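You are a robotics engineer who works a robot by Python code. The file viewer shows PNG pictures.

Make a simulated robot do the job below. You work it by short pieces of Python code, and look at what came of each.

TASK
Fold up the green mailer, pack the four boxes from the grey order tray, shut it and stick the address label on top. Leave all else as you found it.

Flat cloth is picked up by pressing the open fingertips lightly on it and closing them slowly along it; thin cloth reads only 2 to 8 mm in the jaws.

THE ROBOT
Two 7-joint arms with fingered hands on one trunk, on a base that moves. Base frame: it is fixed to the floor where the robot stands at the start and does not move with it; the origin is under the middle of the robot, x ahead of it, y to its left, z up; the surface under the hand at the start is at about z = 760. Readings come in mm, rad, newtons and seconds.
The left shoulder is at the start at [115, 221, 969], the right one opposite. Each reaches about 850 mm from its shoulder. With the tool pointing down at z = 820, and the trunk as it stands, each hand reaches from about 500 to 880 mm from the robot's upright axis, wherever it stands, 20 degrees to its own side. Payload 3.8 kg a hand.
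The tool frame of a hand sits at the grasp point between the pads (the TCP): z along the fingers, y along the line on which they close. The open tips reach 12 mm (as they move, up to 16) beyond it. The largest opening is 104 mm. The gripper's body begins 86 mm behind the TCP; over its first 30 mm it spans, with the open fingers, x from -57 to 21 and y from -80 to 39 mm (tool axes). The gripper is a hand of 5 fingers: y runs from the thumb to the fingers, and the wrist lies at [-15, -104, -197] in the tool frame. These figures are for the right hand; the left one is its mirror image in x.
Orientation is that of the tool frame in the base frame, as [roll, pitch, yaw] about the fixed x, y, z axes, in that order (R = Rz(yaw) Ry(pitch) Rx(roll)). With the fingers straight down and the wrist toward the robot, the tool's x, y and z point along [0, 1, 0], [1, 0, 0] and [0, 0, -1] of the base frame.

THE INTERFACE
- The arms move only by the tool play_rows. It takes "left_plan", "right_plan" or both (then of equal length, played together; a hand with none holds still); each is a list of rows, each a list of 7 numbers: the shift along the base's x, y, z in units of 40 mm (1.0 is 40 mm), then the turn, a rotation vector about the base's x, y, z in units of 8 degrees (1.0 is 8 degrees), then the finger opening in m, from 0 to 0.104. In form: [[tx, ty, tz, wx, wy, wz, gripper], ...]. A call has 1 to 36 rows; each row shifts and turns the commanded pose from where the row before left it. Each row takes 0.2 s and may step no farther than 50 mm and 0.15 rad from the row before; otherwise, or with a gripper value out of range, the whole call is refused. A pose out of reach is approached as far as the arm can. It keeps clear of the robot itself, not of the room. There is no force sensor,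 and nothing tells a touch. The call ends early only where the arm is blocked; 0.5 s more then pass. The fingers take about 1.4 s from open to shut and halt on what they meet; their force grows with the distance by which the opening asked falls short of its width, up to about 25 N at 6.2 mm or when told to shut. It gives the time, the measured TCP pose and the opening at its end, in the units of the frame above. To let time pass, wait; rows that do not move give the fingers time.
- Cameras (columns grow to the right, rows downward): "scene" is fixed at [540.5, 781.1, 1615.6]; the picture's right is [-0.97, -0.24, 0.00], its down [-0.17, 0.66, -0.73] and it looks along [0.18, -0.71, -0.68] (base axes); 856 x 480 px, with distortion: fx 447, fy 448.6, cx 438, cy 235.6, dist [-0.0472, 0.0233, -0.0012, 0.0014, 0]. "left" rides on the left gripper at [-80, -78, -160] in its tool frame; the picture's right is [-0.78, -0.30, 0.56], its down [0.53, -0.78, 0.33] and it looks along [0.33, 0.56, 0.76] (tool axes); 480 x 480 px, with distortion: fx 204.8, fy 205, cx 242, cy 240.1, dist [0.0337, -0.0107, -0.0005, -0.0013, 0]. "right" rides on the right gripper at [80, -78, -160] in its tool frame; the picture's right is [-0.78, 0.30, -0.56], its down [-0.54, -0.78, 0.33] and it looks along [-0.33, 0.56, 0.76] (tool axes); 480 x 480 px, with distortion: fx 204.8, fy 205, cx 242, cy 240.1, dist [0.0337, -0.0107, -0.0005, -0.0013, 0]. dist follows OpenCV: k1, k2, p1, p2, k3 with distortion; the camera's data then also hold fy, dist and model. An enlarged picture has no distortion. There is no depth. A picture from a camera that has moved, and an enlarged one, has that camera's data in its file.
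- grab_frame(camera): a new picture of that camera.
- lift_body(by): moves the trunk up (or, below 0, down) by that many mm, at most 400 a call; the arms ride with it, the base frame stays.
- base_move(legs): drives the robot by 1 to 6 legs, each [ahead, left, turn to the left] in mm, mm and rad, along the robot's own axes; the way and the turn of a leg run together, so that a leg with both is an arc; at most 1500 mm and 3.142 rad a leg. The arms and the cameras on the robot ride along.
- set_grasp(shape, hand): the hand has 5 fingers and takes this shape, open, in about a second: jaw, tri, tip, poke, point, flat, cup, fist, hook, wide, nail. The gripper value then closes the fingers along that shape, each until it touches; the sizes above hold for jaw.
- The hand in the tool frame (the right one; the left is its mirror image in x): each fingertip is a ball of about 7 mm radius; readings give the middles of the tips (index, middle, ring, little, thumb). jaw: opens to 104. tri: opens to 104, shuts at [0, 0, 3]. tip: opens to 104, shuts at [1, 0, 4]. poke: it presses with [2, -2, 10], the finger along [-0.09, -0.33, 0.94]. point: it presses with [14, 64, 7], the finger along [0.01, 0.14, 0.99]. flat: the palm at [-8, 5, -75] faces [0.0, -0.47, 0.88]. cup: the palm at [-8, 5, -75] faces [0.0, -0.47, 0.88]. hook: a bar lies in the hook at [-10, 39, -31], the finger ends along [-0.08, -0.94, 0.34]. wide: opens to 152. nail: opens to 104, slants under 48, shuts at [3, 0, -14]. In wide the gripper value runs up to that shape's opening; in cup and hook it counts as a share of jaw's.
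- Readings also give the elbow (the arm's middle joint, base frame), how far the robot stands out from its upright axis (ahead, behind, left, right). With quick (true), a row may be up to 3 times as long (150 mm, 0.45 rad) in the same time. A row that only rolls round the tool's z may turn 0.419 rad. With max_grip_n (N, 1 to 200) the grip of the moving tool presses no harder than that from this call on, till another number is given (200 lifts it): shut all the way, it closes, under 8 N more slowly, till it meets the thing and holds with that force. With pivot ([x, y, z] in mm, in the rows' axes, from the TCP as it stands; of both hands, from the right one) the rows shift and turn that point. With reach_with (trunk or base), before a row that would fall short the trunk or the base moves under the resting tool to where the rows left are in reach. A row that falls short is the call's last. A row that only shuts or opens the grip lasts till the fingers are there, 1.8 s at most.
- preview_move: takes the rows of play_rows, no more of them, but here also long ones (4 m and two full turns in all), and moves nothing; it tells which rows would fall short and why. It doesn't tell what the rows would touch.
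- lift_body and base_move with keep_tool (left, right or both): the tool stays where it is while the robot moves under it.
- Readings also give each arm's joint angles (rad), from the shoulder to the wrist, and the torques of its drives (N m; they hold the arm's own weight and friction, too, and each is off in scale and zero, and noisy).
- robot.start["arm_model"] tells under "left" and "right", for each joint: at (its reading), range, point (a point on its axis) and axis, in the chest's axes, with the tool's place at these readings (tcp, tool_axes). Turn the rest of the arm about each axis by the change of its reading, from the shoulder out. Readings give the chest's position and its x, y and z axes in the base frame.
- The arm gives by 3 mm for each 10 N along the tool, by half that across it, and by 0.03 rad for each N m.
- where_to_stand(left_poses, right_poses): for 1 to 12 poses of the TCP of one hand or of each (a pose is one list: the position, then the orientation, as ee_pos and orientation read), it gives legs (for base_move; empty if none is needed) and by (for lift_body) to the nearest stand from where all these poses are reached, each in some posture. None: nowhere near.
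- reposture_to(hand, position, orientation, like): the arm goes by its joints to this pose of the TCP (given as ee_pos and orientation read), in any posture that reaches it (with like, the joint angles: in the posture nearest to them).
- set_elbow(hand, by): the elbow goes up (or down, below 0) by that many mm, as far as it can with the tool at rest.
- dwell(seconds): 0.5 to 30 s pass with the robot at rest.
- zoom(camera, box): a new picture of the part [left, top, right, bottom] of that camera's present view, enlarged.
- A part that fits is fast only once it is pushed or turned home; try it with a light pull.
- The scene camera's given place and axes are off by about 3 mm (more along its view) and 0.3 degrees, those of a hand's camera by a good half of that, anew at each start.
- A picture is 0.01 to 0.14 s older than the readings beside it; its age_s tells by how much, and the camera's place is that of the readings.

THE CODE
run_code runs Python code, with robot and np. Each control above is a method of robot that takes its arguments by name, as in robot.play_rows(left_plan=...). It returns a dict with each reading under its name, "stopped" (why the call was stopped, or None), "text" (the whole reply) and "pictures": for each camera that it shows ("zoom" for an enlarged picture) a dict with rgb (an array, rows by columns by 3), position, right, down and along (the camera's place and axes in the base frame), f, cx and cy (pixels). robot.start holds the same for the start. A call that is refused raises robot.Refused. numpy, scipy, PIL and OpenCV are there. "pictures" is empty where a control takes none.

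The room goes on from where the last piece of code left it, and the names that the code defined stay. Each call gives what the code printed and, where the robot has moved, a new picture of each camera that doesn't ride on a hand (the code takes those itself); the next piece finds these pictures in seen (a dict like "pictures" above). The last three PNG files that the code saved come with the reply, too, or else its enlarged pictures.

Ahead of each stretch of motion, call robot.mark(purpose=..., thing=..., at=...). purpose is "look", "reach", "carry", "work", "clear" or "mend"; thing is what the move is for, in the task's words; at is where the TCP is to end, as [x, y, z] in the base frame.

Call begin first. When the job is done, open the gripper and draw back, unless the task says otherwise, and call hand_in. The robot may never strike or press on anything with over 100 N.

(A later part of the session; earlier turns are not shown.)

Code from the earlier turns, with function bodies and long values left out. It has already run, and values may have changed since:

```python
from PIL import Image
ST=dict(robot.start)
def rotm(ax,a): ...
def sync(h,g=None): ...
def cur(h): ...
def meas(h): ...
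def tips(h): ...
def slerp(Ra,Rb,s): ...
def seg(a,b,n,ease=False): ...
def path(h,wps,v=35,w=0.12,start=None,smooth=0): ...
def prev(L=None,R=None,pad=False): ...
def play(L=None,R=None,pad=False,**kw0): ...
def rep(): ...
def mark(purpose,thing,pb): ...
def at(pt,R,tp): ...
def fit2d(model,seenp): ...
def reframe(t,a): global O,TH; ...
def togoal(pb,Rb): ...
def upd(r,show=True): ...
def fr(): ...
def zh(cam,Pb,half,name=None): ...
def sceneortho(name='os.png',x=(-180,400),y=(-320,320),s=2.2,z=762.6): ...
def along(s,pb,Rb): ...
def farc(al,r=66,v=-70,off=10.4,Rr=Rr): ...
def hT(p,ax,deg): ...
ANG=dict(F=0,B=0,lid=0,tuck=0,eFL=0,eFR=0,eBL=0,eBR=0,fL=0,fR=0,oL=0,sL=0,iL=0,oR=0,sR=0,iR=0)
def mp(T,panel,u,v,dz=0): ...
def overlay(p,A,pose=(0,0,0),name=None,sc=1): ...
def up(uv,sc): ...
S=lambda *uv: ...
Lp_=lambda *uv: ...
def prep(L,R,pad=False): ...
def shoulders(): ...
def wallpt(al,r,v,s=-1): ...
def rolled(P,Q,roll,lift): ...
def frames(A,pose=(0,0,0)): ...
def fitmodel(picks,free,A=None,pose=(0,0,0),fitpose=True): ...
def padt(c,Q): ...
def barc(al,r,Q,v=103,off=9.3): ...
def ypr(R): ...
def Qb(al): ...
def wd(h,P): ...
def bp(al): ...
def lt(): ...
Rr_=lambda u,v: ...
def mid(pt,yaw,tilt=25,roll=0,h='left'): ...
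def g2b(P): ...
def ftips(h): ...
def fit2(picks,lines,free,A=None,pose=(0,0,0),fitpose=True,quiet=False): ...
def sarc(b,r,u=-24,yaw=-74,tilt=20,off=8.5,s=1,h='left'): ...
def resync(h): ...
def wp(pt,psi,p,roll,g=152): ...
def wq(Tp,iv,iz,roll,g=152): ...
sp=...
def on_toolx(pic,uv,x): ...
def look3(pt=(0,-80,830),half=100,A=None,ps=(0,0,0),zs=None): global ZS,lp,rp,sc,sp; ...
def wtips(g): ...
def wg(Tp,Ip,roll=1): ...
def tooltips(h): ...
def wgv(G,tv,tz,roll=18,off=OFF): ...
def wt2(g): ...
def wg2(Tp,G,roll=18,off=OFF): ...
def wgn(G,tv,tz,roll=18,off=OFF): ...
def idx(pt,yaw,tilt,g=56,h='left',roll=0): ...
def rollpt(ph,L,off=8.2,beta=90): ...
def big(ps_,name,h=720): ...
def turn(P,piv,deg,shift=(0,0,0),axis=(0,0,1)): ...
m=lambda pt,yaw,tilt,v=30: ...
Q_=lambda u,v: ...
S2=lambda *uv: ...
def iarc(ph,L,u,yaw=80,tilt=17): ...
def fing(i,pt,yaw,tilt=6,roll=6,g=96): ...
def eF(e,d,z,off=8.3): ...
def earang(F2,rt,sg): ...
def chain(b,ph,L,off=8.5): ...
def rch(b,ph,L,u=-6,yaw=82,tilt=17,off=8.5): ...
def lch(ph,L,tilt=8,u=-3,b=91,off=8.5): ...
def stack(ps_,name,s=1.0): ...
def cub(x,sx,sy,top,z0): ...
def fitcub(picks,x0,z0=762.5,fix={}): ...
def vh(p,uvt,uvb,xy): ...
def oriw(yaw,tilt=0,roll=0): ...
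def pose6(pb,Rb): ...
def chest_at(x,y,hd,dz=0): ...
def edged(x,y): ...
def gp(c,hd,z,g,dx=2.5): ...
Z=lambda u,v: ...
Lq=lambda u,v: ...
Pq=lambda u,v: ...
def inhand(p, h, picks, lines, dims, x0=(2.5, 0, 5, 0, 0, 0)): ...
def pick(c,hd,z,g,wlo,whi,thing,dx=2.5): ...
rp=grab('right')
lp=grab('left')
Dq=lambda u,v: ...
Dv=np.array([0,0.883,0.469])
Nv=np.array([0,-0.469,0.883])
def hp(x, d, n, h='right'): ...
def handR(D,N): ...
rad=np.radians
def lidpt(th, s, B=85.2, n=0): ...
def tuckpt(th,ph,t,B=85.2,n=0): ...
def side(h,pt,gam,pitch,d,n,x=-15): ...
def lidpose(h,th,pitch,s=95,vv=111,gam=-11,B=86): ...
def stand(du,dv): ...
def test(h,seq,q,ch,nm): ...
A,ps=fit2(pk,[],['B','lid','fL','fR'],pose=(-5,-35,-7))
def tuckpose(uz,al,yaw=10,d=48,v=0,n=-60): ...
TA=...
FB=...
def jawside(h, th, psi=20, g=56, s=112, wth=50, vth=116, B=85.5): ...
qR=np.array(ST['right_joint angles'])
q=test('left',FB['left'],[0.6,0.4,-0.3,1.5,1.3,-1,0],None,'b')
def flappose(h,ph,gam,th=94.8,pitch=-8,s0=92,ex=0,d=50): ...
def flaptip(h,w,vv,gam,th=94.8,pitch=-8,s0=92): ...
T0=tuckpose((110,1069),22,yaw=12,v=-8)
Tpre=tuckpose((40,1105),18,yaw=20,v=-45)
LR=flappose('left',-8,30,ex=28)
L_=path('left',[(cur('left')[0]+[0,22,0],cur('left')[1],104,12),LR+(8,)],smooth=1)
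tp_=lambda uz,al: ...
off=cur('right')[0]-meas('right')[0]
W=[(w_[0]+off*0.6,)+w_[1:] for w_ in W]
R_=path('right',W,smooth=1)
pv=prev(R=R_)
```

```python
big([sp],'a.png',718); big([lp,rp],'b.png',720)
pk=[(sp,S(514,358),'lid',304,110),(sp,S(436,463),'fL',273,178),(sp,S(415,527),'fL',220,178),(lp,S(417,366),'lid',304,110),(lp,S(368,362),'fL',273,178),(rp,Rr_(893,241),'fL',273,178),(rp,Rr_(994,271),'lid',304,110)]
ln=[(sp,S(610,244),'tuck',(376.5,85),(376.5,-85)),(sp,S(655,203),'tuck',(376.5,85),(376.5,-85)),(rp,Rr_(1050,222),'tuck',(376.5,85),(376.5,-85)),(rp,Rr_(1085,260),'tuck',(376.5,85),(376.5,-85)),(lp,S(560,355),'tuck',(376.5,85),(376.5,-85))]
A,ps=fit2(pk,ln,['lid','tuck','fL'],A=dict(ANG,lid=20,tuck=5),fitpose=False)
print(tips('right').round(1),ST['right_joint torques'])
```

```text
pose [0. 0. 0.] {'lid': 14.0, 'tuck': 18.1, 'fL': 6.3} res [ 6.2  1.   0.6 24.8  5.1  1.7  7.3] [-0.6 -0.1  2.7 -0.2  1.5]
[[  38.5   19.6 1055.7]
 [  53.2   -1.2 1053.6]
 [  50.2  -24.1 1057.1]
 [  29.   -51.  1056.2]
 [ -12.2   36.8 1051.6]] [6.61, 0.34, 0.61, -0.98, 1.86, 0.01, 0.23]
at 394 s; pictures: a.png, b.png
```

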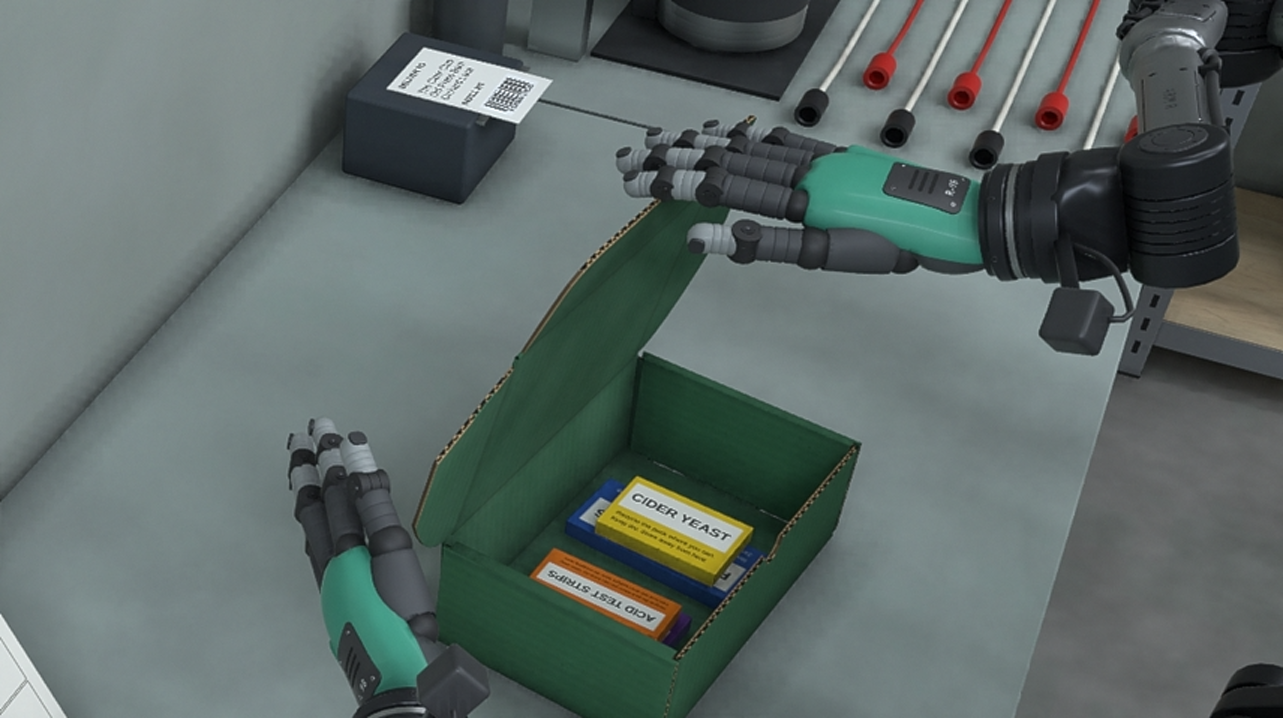

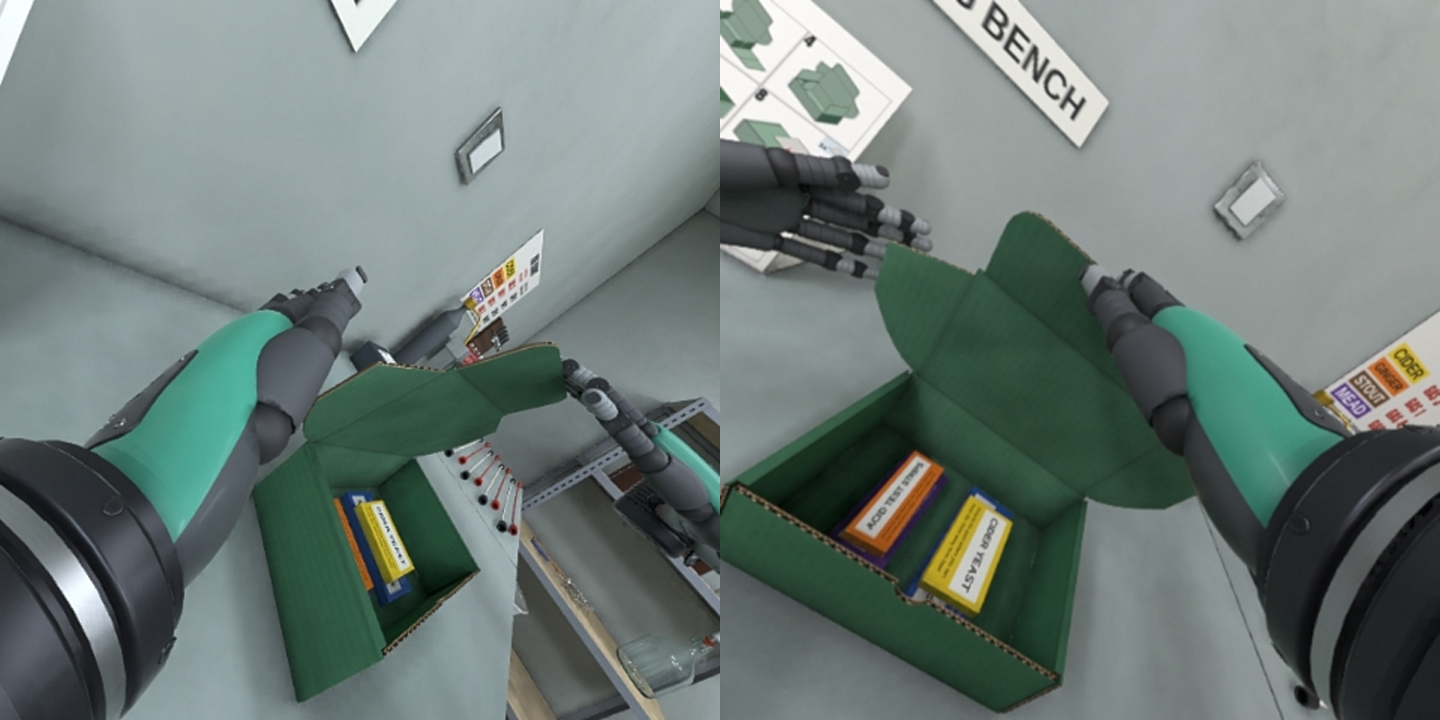

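```python
W=[tp_((24,1020),-6)+(6,),tp_((20,1005),-12)+(8,)]
W=[(w_[0]+off*0.6,)+w_[1:] for w_ in W]
R_=path('right',W)
mark('work','tuck flap of the lid',R_[-1][0])
pv=prev(R=R_)
if 'fall short' not in pv['text']:
    r=play(R=R_); print(tips('right').round(1))
    A=dict(ANG,lid=7,tuck=70,fL=6)
    look3((30,0,930),150,A)
```

```text
preview 7 rows: every row is in reach
right fingertips at the last pose, as now bent (base frame): [[542.0, -131.0, 1019.0], [547.0, -156.0, 1020.0], [535.0, -176.0, 1023.0], [505.0, -192.0, 1019.0], [505.0, -95.0, 1007.0]]
t 395.9
  left [ 28.4 175.2 931.3] err [ 2.3 -3.  -0.1] [-0.   0.3  0.1] w 0.0 q [ 0.18  0.87  0.05  1.63  2.48 -0.95 -0.11] elbow [-410.  335.  915.]
  right [-16.7  -8.2 938.3] err [-0.4 -2.   0.8] [-0.1 -0.3  0.1] w 95.9 q [ 1.55  0.36 -1.69  2.23 -0.07 -1.69  1.6 ] elbow [-154. -405. 1040.]
[[  36.2   18.9 1019.1]
 [  52.    -1.4 1022.5]
 [  47.8  -25.  1020.2]
 [  26.6  -51.1 1015.8]
 [ -12.7   36.6 1008.8]]
at 396 s; pictures: scene, ov.png, ov2.png
```

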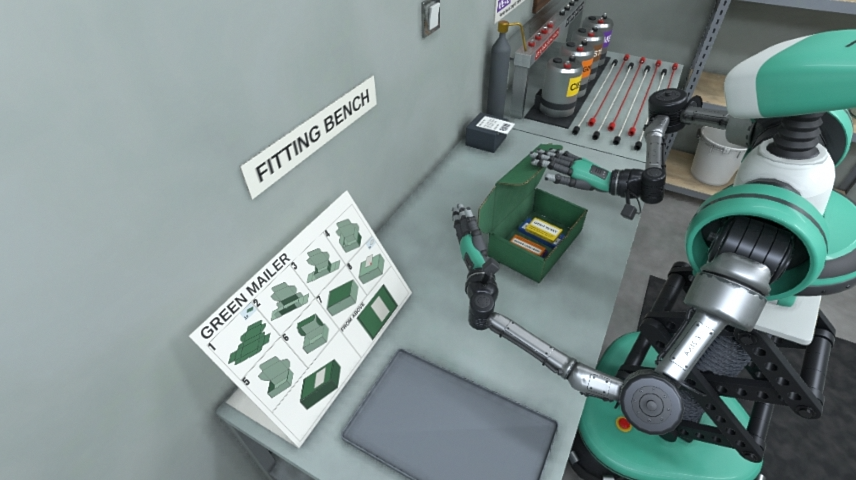

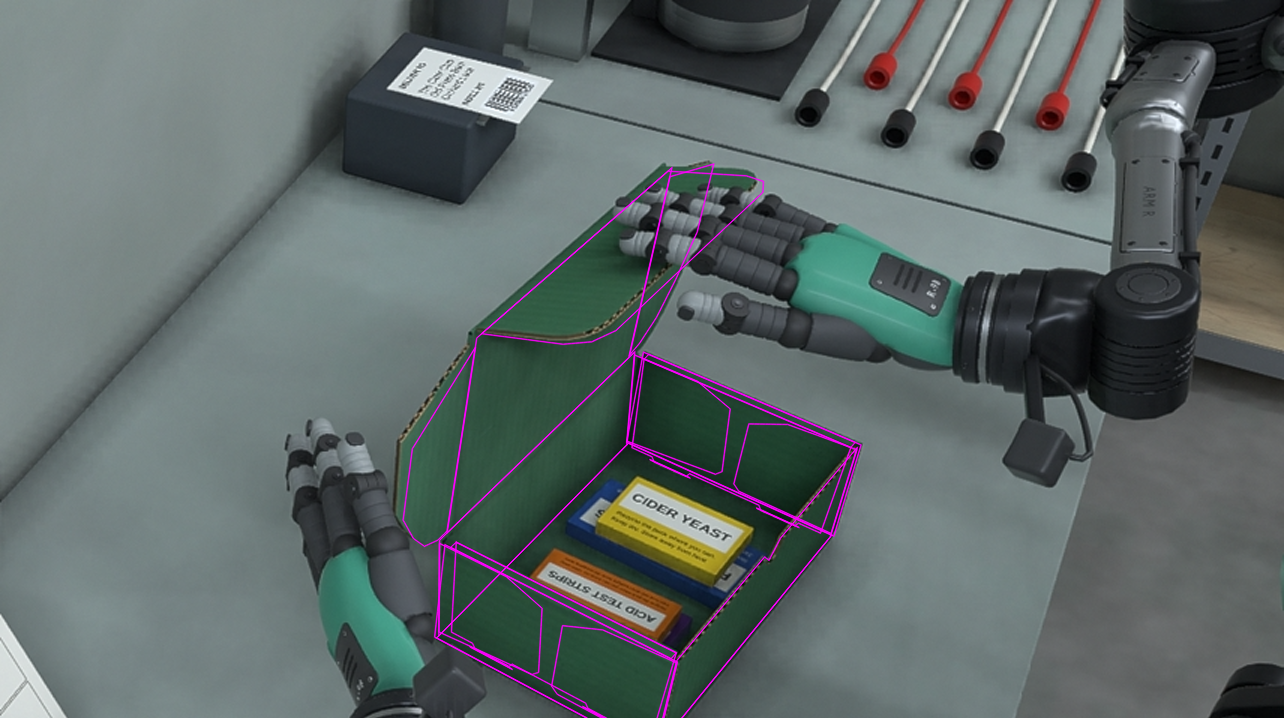

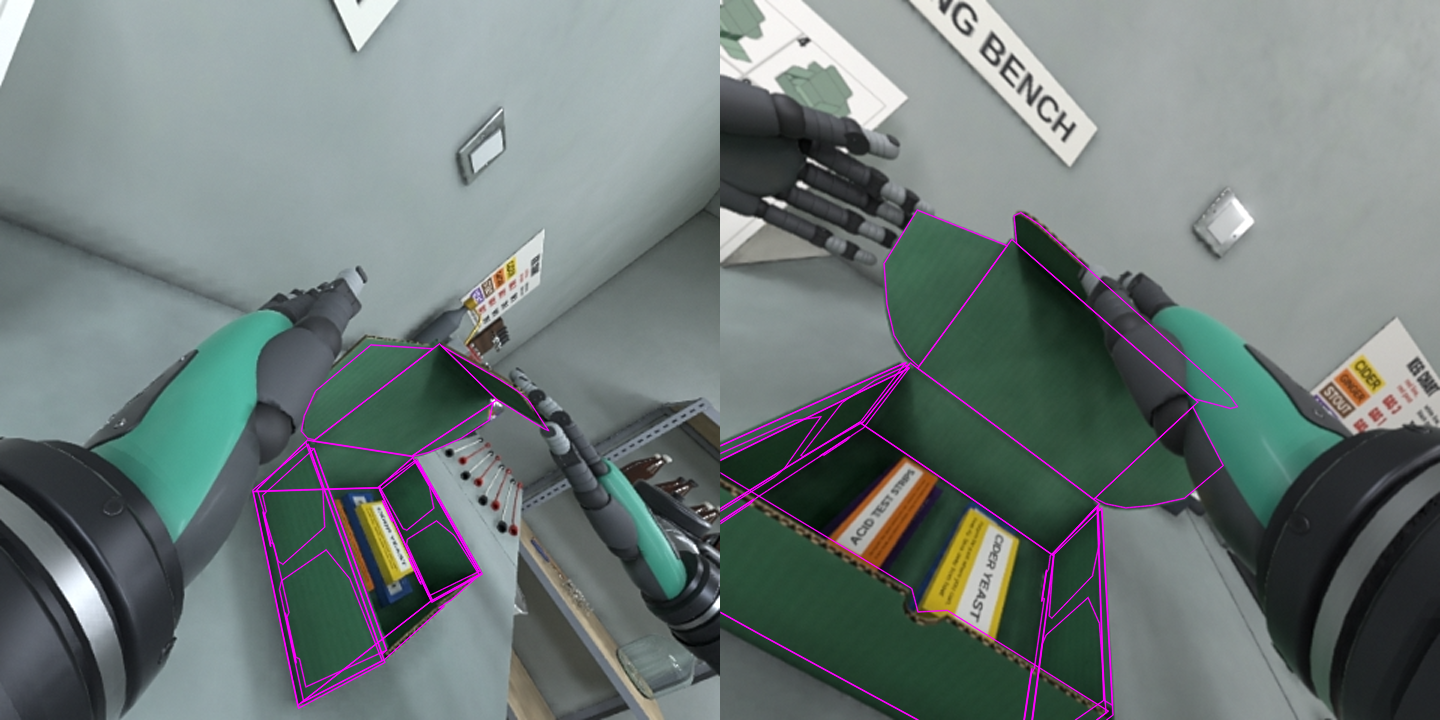

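```python
W=[tp_((16,986),-20)+(12,),tp_((18,965),-28)+(11,)]
W=[(w_[0]+off*0.6,)+w_[1:] for w_ in W]
R_=path('right',W)
mark('work','tuck flap of the lid',R_[-1][0])
pv=prev(R=R_)
if 'fall short' not in pv['text']:
    r=play(R=R_); print(tips('right').round(1))
    A=dict(ANG,lid=4,tuck=106,fL=3)
    look3((30,0,930),150,A)
```

```text
preview 6 rows: every row is in reach
right fingertips at the last pose, as now bent (base frame): [[536.0, -130.0, 981.0], [541.0, -154.0, 988.0], [528.0, -174.0, 985.0], [499.0, -190.0, 976.0], [504.0, -94.0, 959.0]]
t 397.6
  left [ 28.3 175.3 931.3] err [ 2.3 -2.8 -0.1] [0.1 0.3 0.1] w 0.0 q [ 0.18  0.87  0.05  1.63  2.48 -0.95 -0.11] elbow [-410.  335.  915.]
  right [  2.8  -6.7 891. ] err [ 0.2 -1.4  0.7] [ 0.1 -0.2  0.1] w 95.9 q [ 1.48  0.28 -1.95  2.04 -0.5  -1.72  1.76] elbow [-156. -386. 1015.]
[[ 31.5  18.6 983.7]
 [ 44.8  -2.5 989.2]
 [ 39.8 -24.8 991.7]
 [ 21.4 -51.  981. ]
 [-12.3  37.4 960.5]]
at 398 s; pictures: scene, ov.png, ov2.png
```

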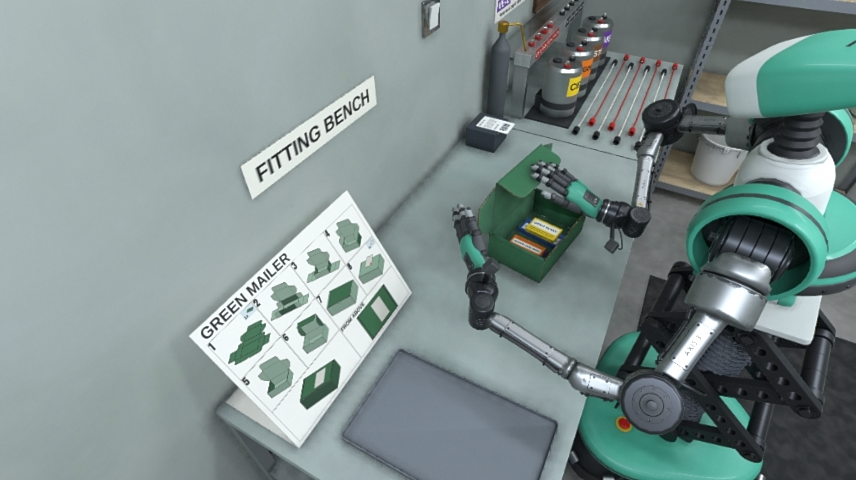

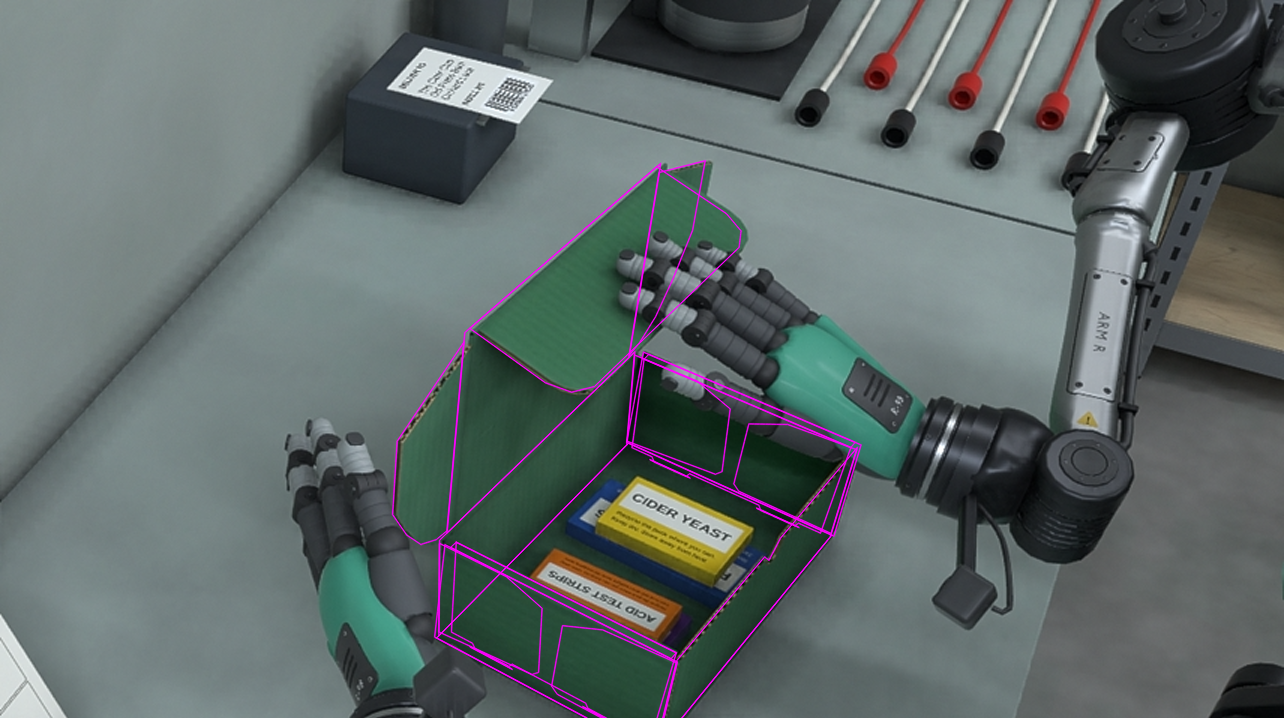

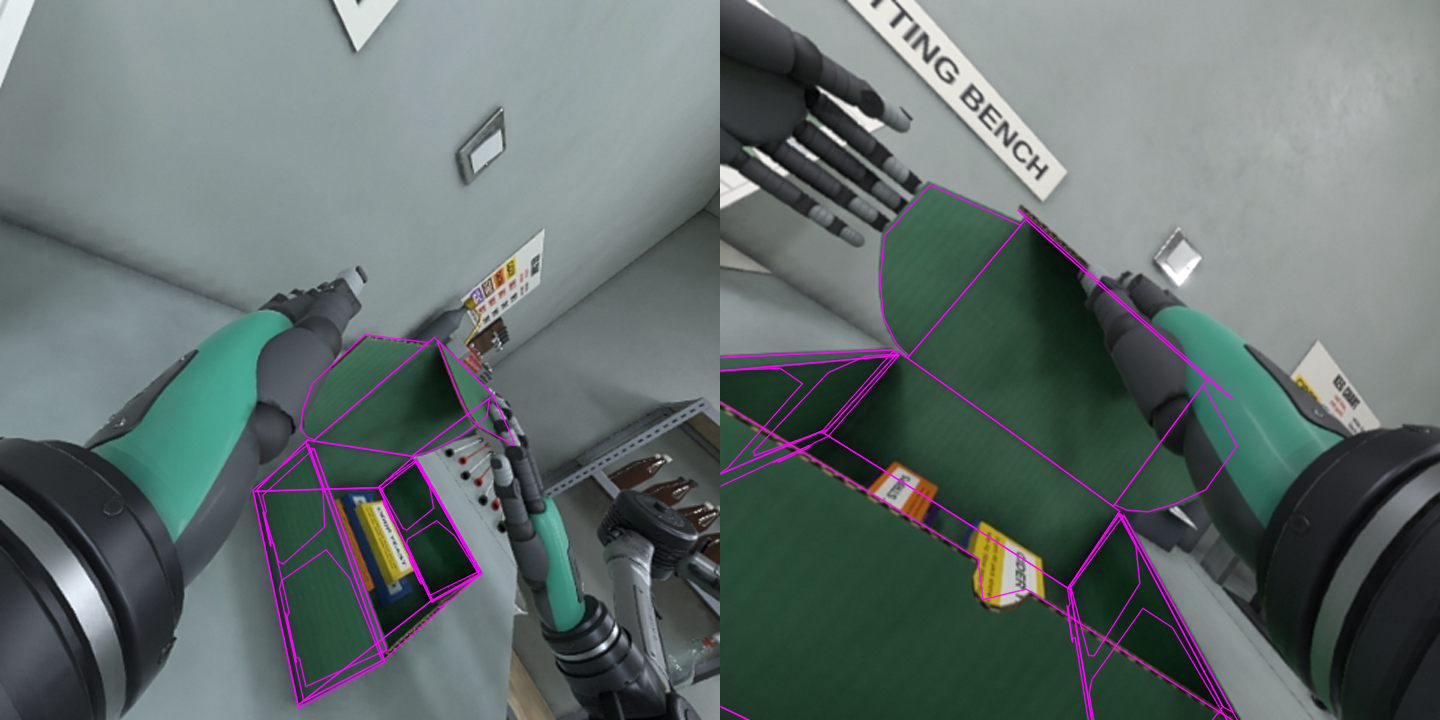

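```python
RR=flappose('right',-8,30,ex=22)
a=tp_((-8,985),-22); b=tp_((-50,990),-15)
mid_=(RR[0]+[-75,-5,5],slerp(b[1],RR[1],0.8),104)
R_=path('right',[a+(18,),b+(25,),mid_+(45,),(RR[0]+[-15,-12,0],RR[1],104,35),RR+(20,)],smooth=1,w=0.14)
mark('reach','right lid flap',RR[0])
pv=prev(R=R_)
if 'fall short' not in pv['text']:
    r=play(R=R_)
    for h in ('left','right'): print(h,(tips(h)-ftips(h)).mean(0).round(1),[(round(t[0]),round(np.dot(t,Dv)),round(np.dot(t,Nv))) for t in np.array(ST[h+'_fingertips'])])
    ANG.update(lid=1,tuck=52,fL=3)
    look3((30,0,930),150)
```

```text
preview 20 rows: every row is in reach
right fingertips at the last pose, as now bent (base frame): [[532.0, -361.0, 955.0], [545.0, -361.0, 934.0], [540.0, -367.0, 911.0], [516.0, -369.0, 886.0], [483.0, -365.0, 977.0]]
t 403.6
  left [ 28.8 175.3 930.9] err [ 2.7 -2.9 -0.5] [0.1 0.3 0.1] w 0.0 q [ 0.18  0.87  0.05  1.63  2.48 -0.95 -0.11] elbow [-410.  335.  915.]
  right [  25.6 -176.7  928.8] err [-0.5 -4.5 -2.6] [ 0.   0.  -0.1] w 0.0 q [ 0.37  0.9  -0.49  1.88 -0.42  0.44  2.76] elbow [-371. -549.  916.]
left [ 0.6 -1.6 -0.8] [(-12, 73, -62), (12, 85, -67), (33, 75, -67), (55, 49, -62), (-41, 28, -68)]
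right [ 0.2  0.3 -1.1] [(11, 74, -67), (-10, 84, -67), (-32, 74, -61), (-56, 50, -67), (40, 28, -68)]
at 404 s; pictures: scene, ov.png, ov2.png
```

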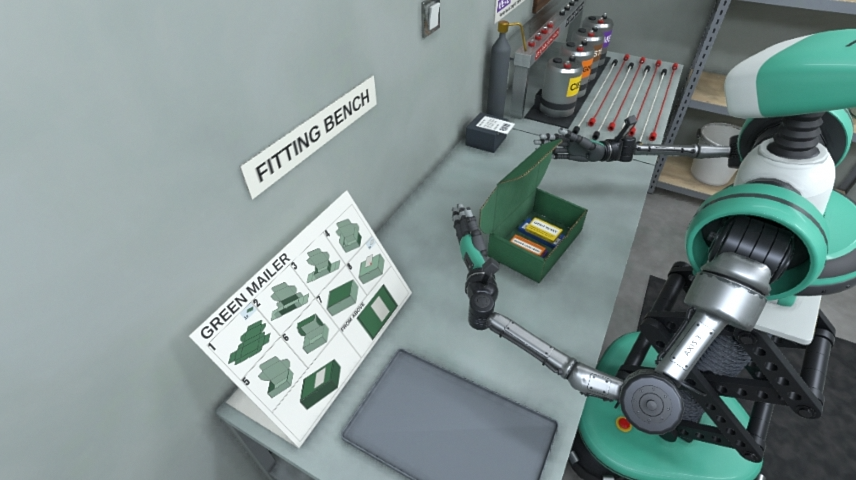

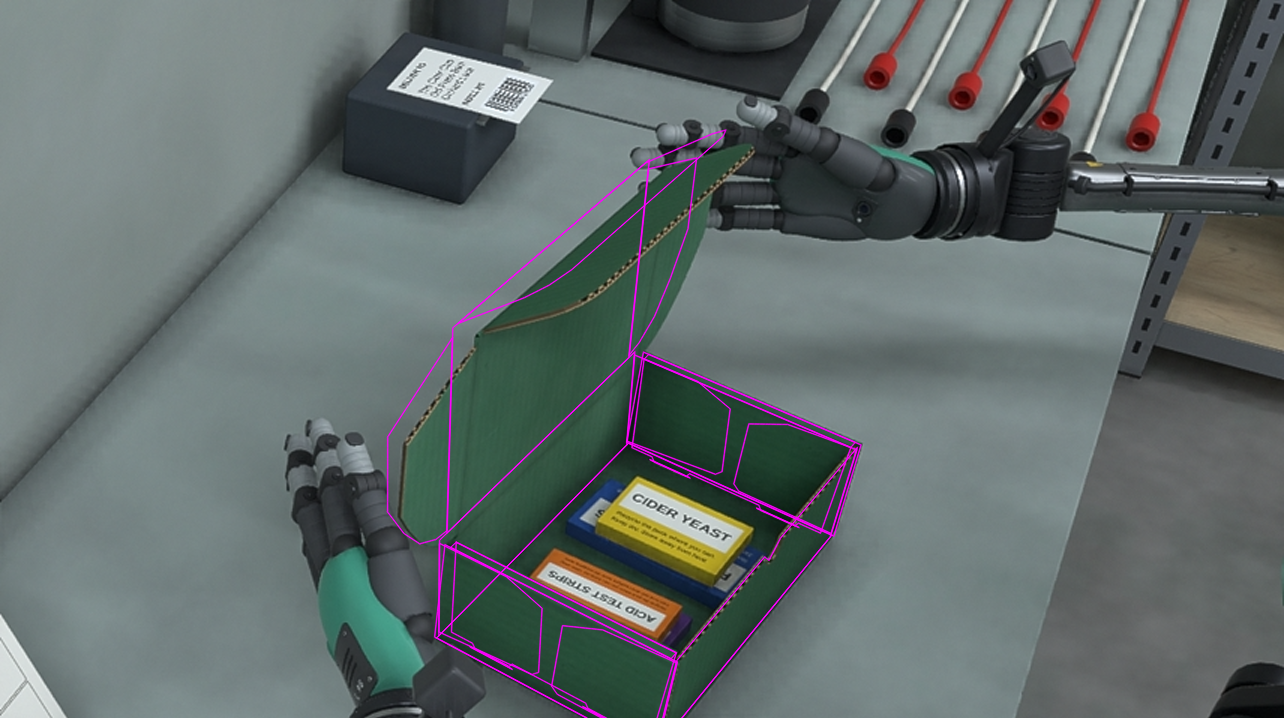

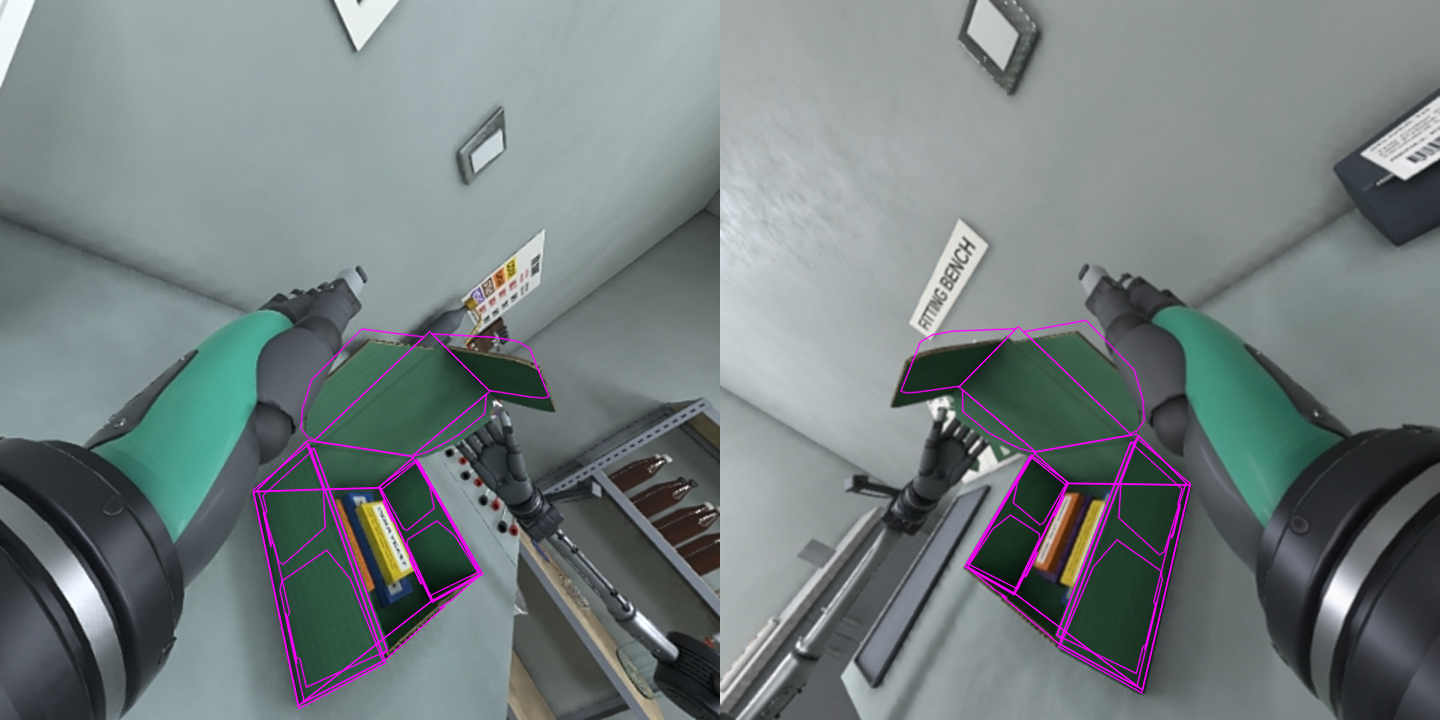

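```python
pk=[(sp,S(477,334),'lid',304,110),(sp,S(403,443),'fL',273,178),(sp,S(400,512),'fL',220,178),(lp,S(368,338),'fL',273,178),(rp,Rr_(1079,332),'fR',273,-178),(sp,S(655,724),'oL',-78,120.5)][:5]
ln=[(sp,S(640,254),'tuck',(376.5,85),(376.5,-85)),(sp,S(730,172),'tuck',(376.5,85),(376.5,-85)),(lp,S(546,388),'tuck',(376.5,85),(376.5,-85)),(rp,Rr_(899,385),'tuck',(376.5,85),(376.5,-85))]
A,ps=fit2(pk,ln,['lid','tuck','fL','fR'],A=dict(ANG,lid=8),fitpose=False); ANG.update(A)
th0=180-ANG['B']-ANG['lid']; print(th0)
def flapseq(h,th):
    return [flappose(h,-4,30,th,ex=5)+(14,),flappose(h,10,25,th)+(12,),flappose(h,25,20,th)+(14,),flappose(h,45,18,th)+(16,),flappose(h,62,18,th)+(16,)]
L_=path('left',flapseq('left',th0),smooth=1); R_=path('right',flapseq('right',th0),smooth=1); print(len(L_),len(R_))
pv=prev(L_,R_,pad=True)
E_={h:flaptip(h,44,111,18,th0) for h in ('left','right')}
pv=prev(L_+seg(L_[-1],E_['left'],3),R_+seg(R_[-1],E_['right'],3),pad=True)
zlab=zh('right',(290,-440,840),45); big([zlab],'a.png',900)
```

```text
pose [0. 0. 0.] {'lid': 6.4, 'tuck': 52.3, 'fL': 2.7, 'fR': 1.5} res [2.2 0.8 3.4 0.6 1. ] [ 0.1  0.2 -1.4  0.7]
88.4292220268816
10 10
preview 10 rows: every row is in reach
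left fingertips at the last pose, as now bent (base frame): [[595.0, -23.0, 955.0], [609.0, -29.0, 935.0], [606.0, -24.0, 912.0], [585.0, -11.0, 887.0], [562.0, 12.0, 979.0]]
right fingertips at the last pose, as now bent (base frame): [[481.0, -281.0, 954.0], [494.0, -283.0, 934.0], [487.0, -278.0, 911.0], [466.0, -283.0, 885.0], [432.0, -276.0, 976.0]]
preview 13 rows: every row is in reach
left fingertips at the last pose, as now bent (base frame): [[567.0, -41.0, 950.0], [581.0, -47.0, 930.0], [578.0, -42.0, 907.0], [557.0, -29.0, 883.0], [534.0, -6.0, 975.0]]
right fingertips at the last pose, as now bent (base frame): [[475.0, -249.0, 949.0], [488.0, -251.0, 930.0], [481.0, -246.0, 906.0], [460.0, -250.0, 880.0], [426.0, -244.0, 972.0]]
at 404 s; pictures: scene, a.png
```

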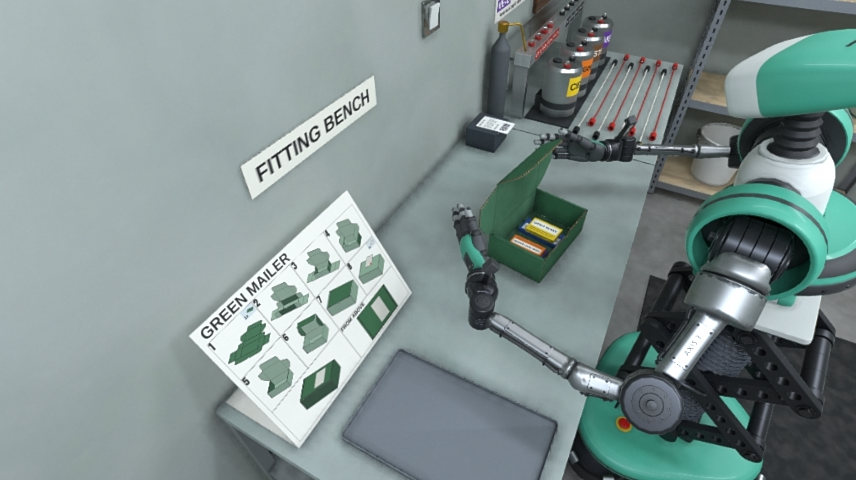

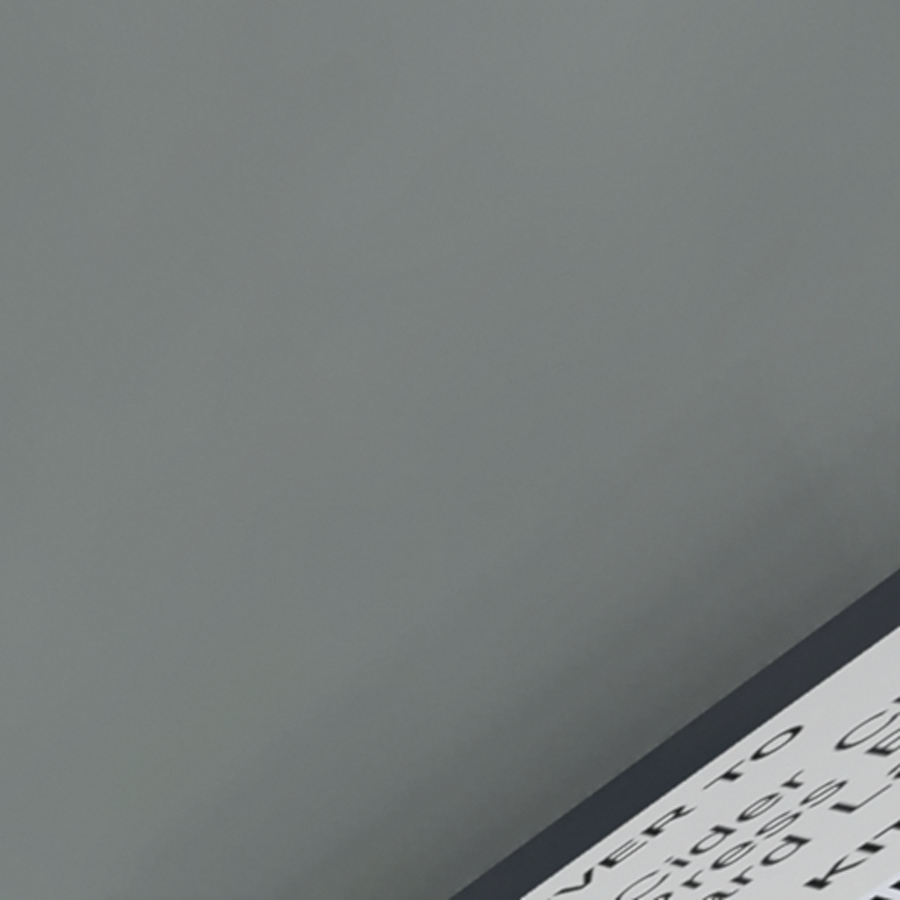

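```python
sync('left',0.104); sync('right',0.104)
L_=path('left',flapseq('left',th0),smooth=1); R_=path('right',flapseq('right',th0),smooth=1); print(len(L_),len(R_))
mark('work','lid flaps',L_[-1][0])
pv=prev(L_,R_,pad=True)
if 'fall short' not in pv['text']:
    r=play(L_,R_,pad=True)
    look3((30,0,930),150,dict(ANG,fL=62,fR=62))
```

```text
10 10
preview 10 rows: every row is in reach
left fingertips at the last pose, as now bent (base frame): [[593.0, -20.0, 956.0], [608.0, -26.0, 936.0], [604.0, -20.0, 913.0], [584.0, -8.0, 888.0], [561.0, 15.0, 980.0]]
right fingertips at the last pose, as now bent (base frame): [[483.0, -277.0, 956.0], [496.0, -279.0, 937.0], [489.0, -274.0, 913.0], [468.0, -279.0, 888.0], [434.0, -272.0, 979.0]]
t 406.0
  left [-46.9 103.5 933.3] err [-0.5  3.4  1.5] [0.4 0.1 0.8] w 0.0 q [-0.33  0.66  0.27  2.18  2.27 -0.56 -0.06] elbow [-522.  297.  895.]
  right [ -45.7 -100.9  932.5] err [ 0.7 -0.8  0.7] [-0.2 -0.1 -0.6] w 96.3 q [ 0.03  0.72 -0.46  2.26 -0.44 -0.01  2.46] elbow [-441. -514.  872.]
at 406 s; pictures: scene, ov.png, ov2.png
```

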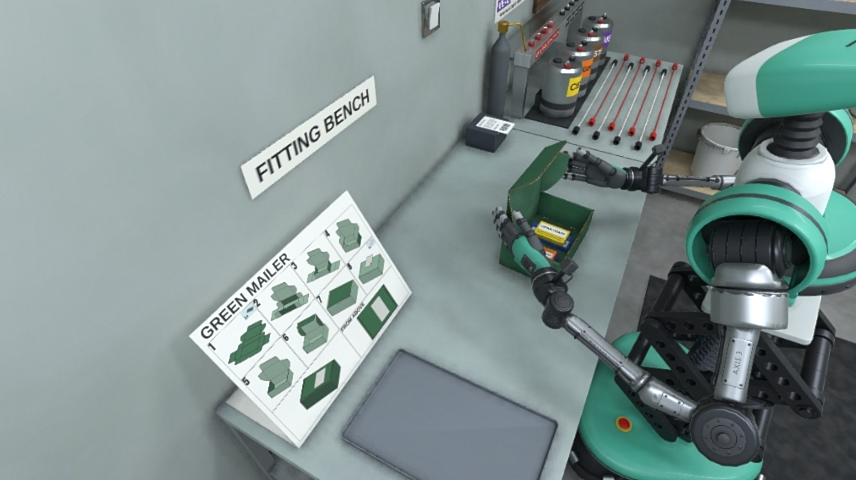

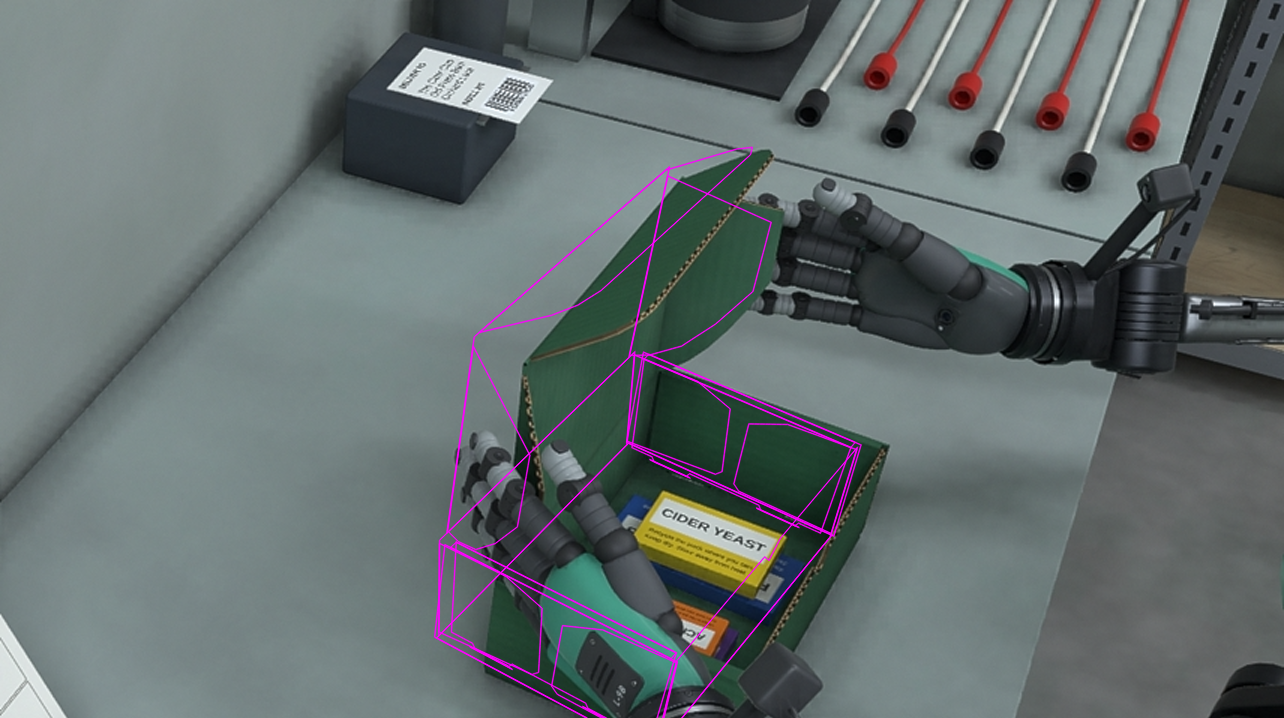

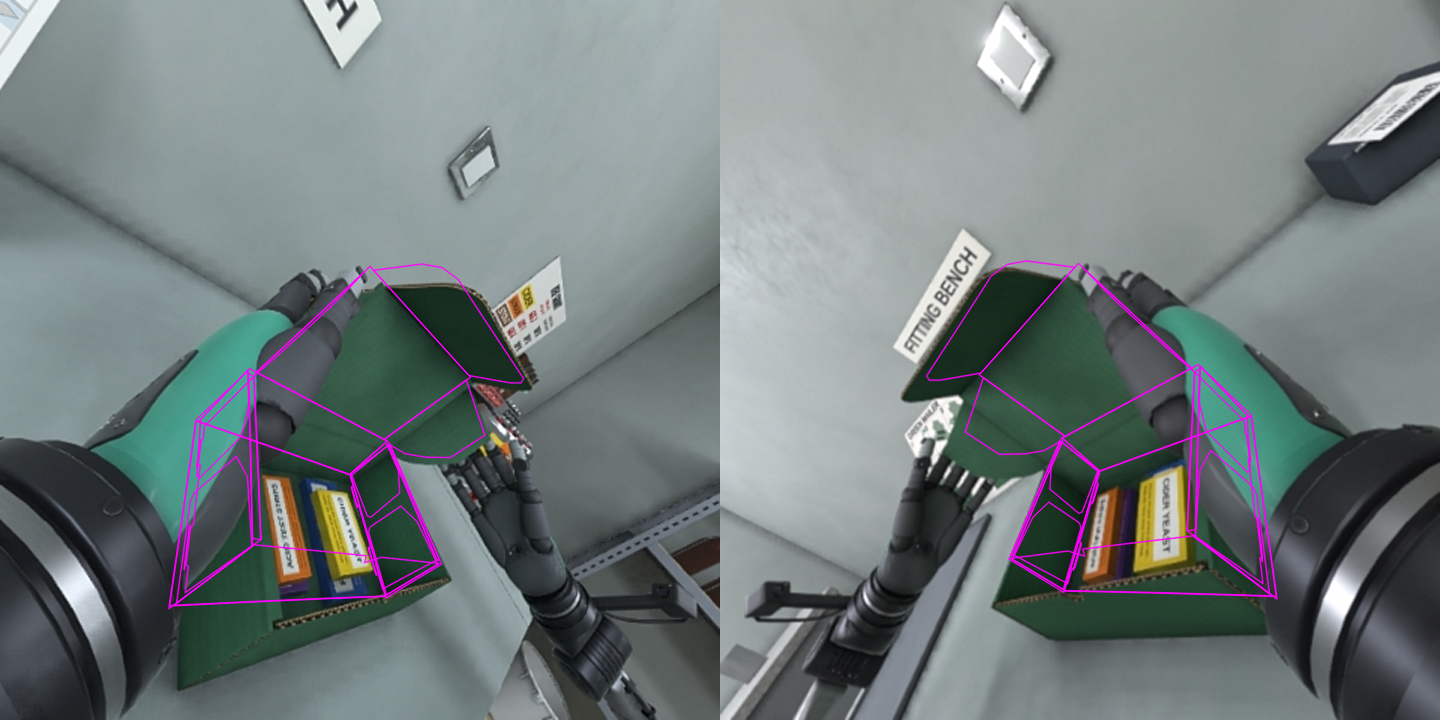

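```python
big([sp],'a.png',718); big([lp,rp],'b.png',720)
pk=[(sp,S(888,446),'oR',-78,-199.4),(sp,S(485,672),'oL',78,120.5),(sp,S(524,363),'lid',304,110),(sp,S(783,209),'fR',273,-178),(sp,S(777,279),'fR',220,-178),
    (lp,S(179,690),'oL',-78,120.5),(lp,S(273,630),'oL',-78,199.4),(lp,S(451,580),'oR',-78,-120.5),(lp,S(449,563),'oR',-78,-199.4),(lp,S(383,284),'lid',304,110),
    (rp,Rr_(992,606),'oL',-78,199.4),(rp,Rr_(1054,640),'oL',-78,120.5),(rp,Rr_(1210,566),'oR',-78,-199.4),(rp,Rr_(1068,277),'lid',304,-110),(rp,Rr_(946,449),'fL',273,178)]
ln=[(sp,S(680,273),'tuck',(376.5,85),(376.5,-85)),(sp,S(750,181),'tuck',(376.5,85),(376.5,-85)),(sp,S(532,430),'fL',(297.5,110),(273,178))]
A,ps=fit2(pk,ln,['lid','tuck','fL','fR'],A=dict(ANG,fL=60,fR=60),pose=(-22,3,5))
print(tips('left').round(0),tips('right').round(0))
```

```text
pose [-27.8  -3.2   5.9] {'lid': 5.7, 'tuck': 47.7, 'fL': 31.9, 'fR': 47.0} res [ 1.2  1.4  3.1  1.7  8.3  1.2  0.8 71.7 15.   1.8  2.4  2.6  1.1  1.9
  2.4] [-0.7  0.7  0.6]
[[ 43. 150. 958.]
 [ 55. 142. 936.]
 [ 48. 143. 915.]
 [ 27. 152. 888.]
 [ -6. 160. 981.]] [[  42. -144.  957.]
 [  55. -140.  937.]
 [  50. -143.  913.]
 [  30. -150.  887.]
 [  -5. -157.  979.]]
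at 406 s; pictures: a.png, b.png
```

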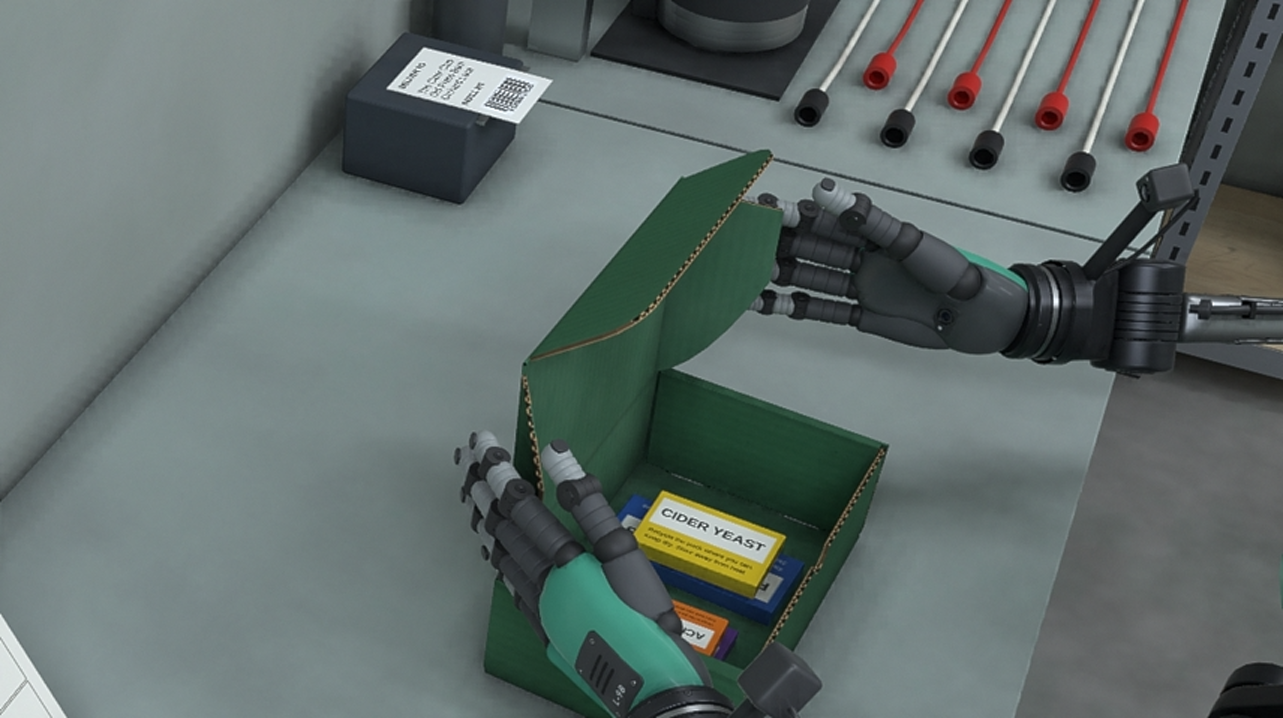

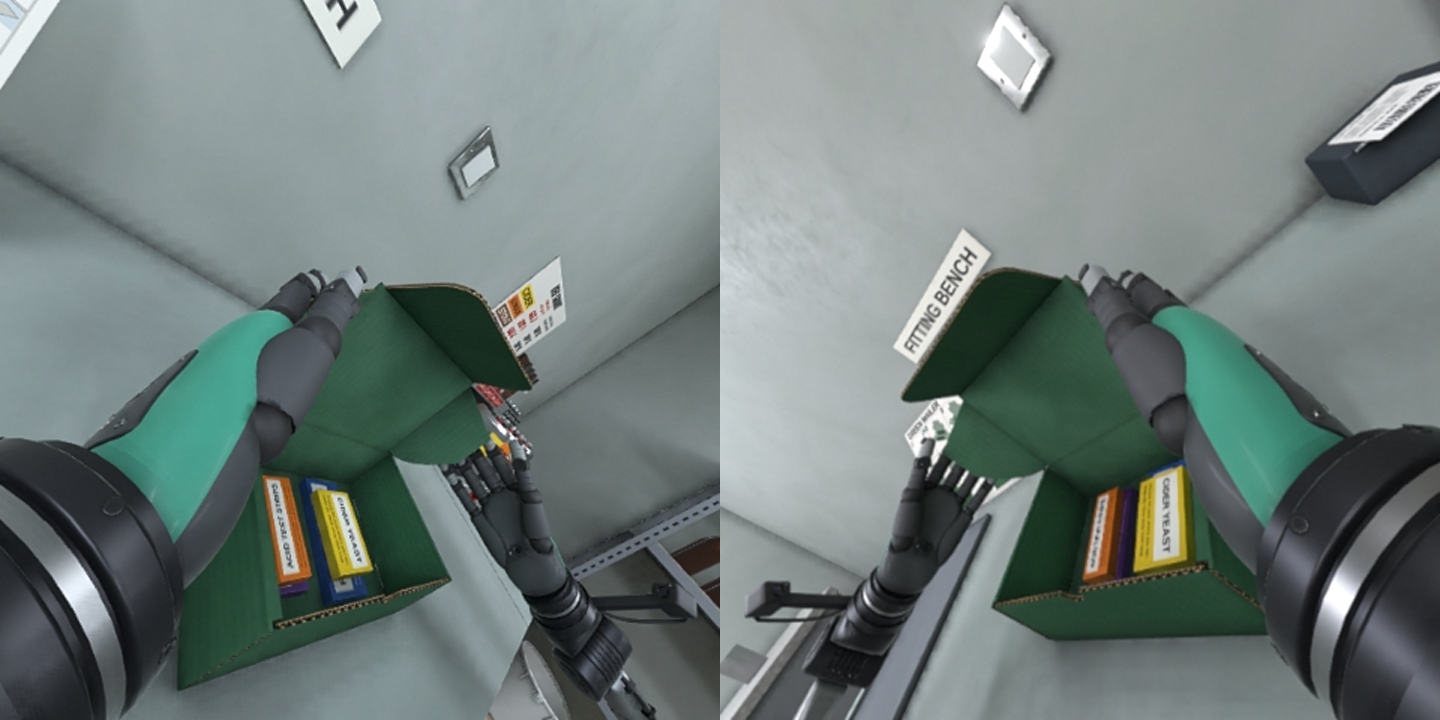

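```python
reframe(ps[:2],np.radians(ps[2])); ANG.update(A)
zl=zh('left',(40,-140,920),62); zr=zh('right',(40,140,920),62)
Image.fromarray(np.hstack([overlay(zl,ANG,sc=1.75),overlay(zr,ANG,sc=1.75)])).save('z1.png')
sp=zh('scene',(20,0,900),65); Image.fromarray(overlay(sp,ANG,sc=1.5)).save('ov.png')
print(tips('left').round(0),tips('right').round(0),shoulders())
```

```text
frame [ 475.1 -122.6    0. ] -17.97 edge [array([-197., -149.,  760.]), array([-222.,  150.,  760.])]
[[ 86. 145. 958.]
 [ 97. 136. 936.]
 [ 90. 138. 915.]
 [ 71. 149. 888.]
 [ 38. 160. 981.]] [[  55. -147.  957.]
 [  69. -144.  937.]
 [  63. -147.  913.]
 [  42. -152.  887.]
 [   7. -156.  979.]] [array([-384.,  205., 1089.]), array([-430., -235., 1110.])]
at 406 s; pictures: z1.png, ov.png
```

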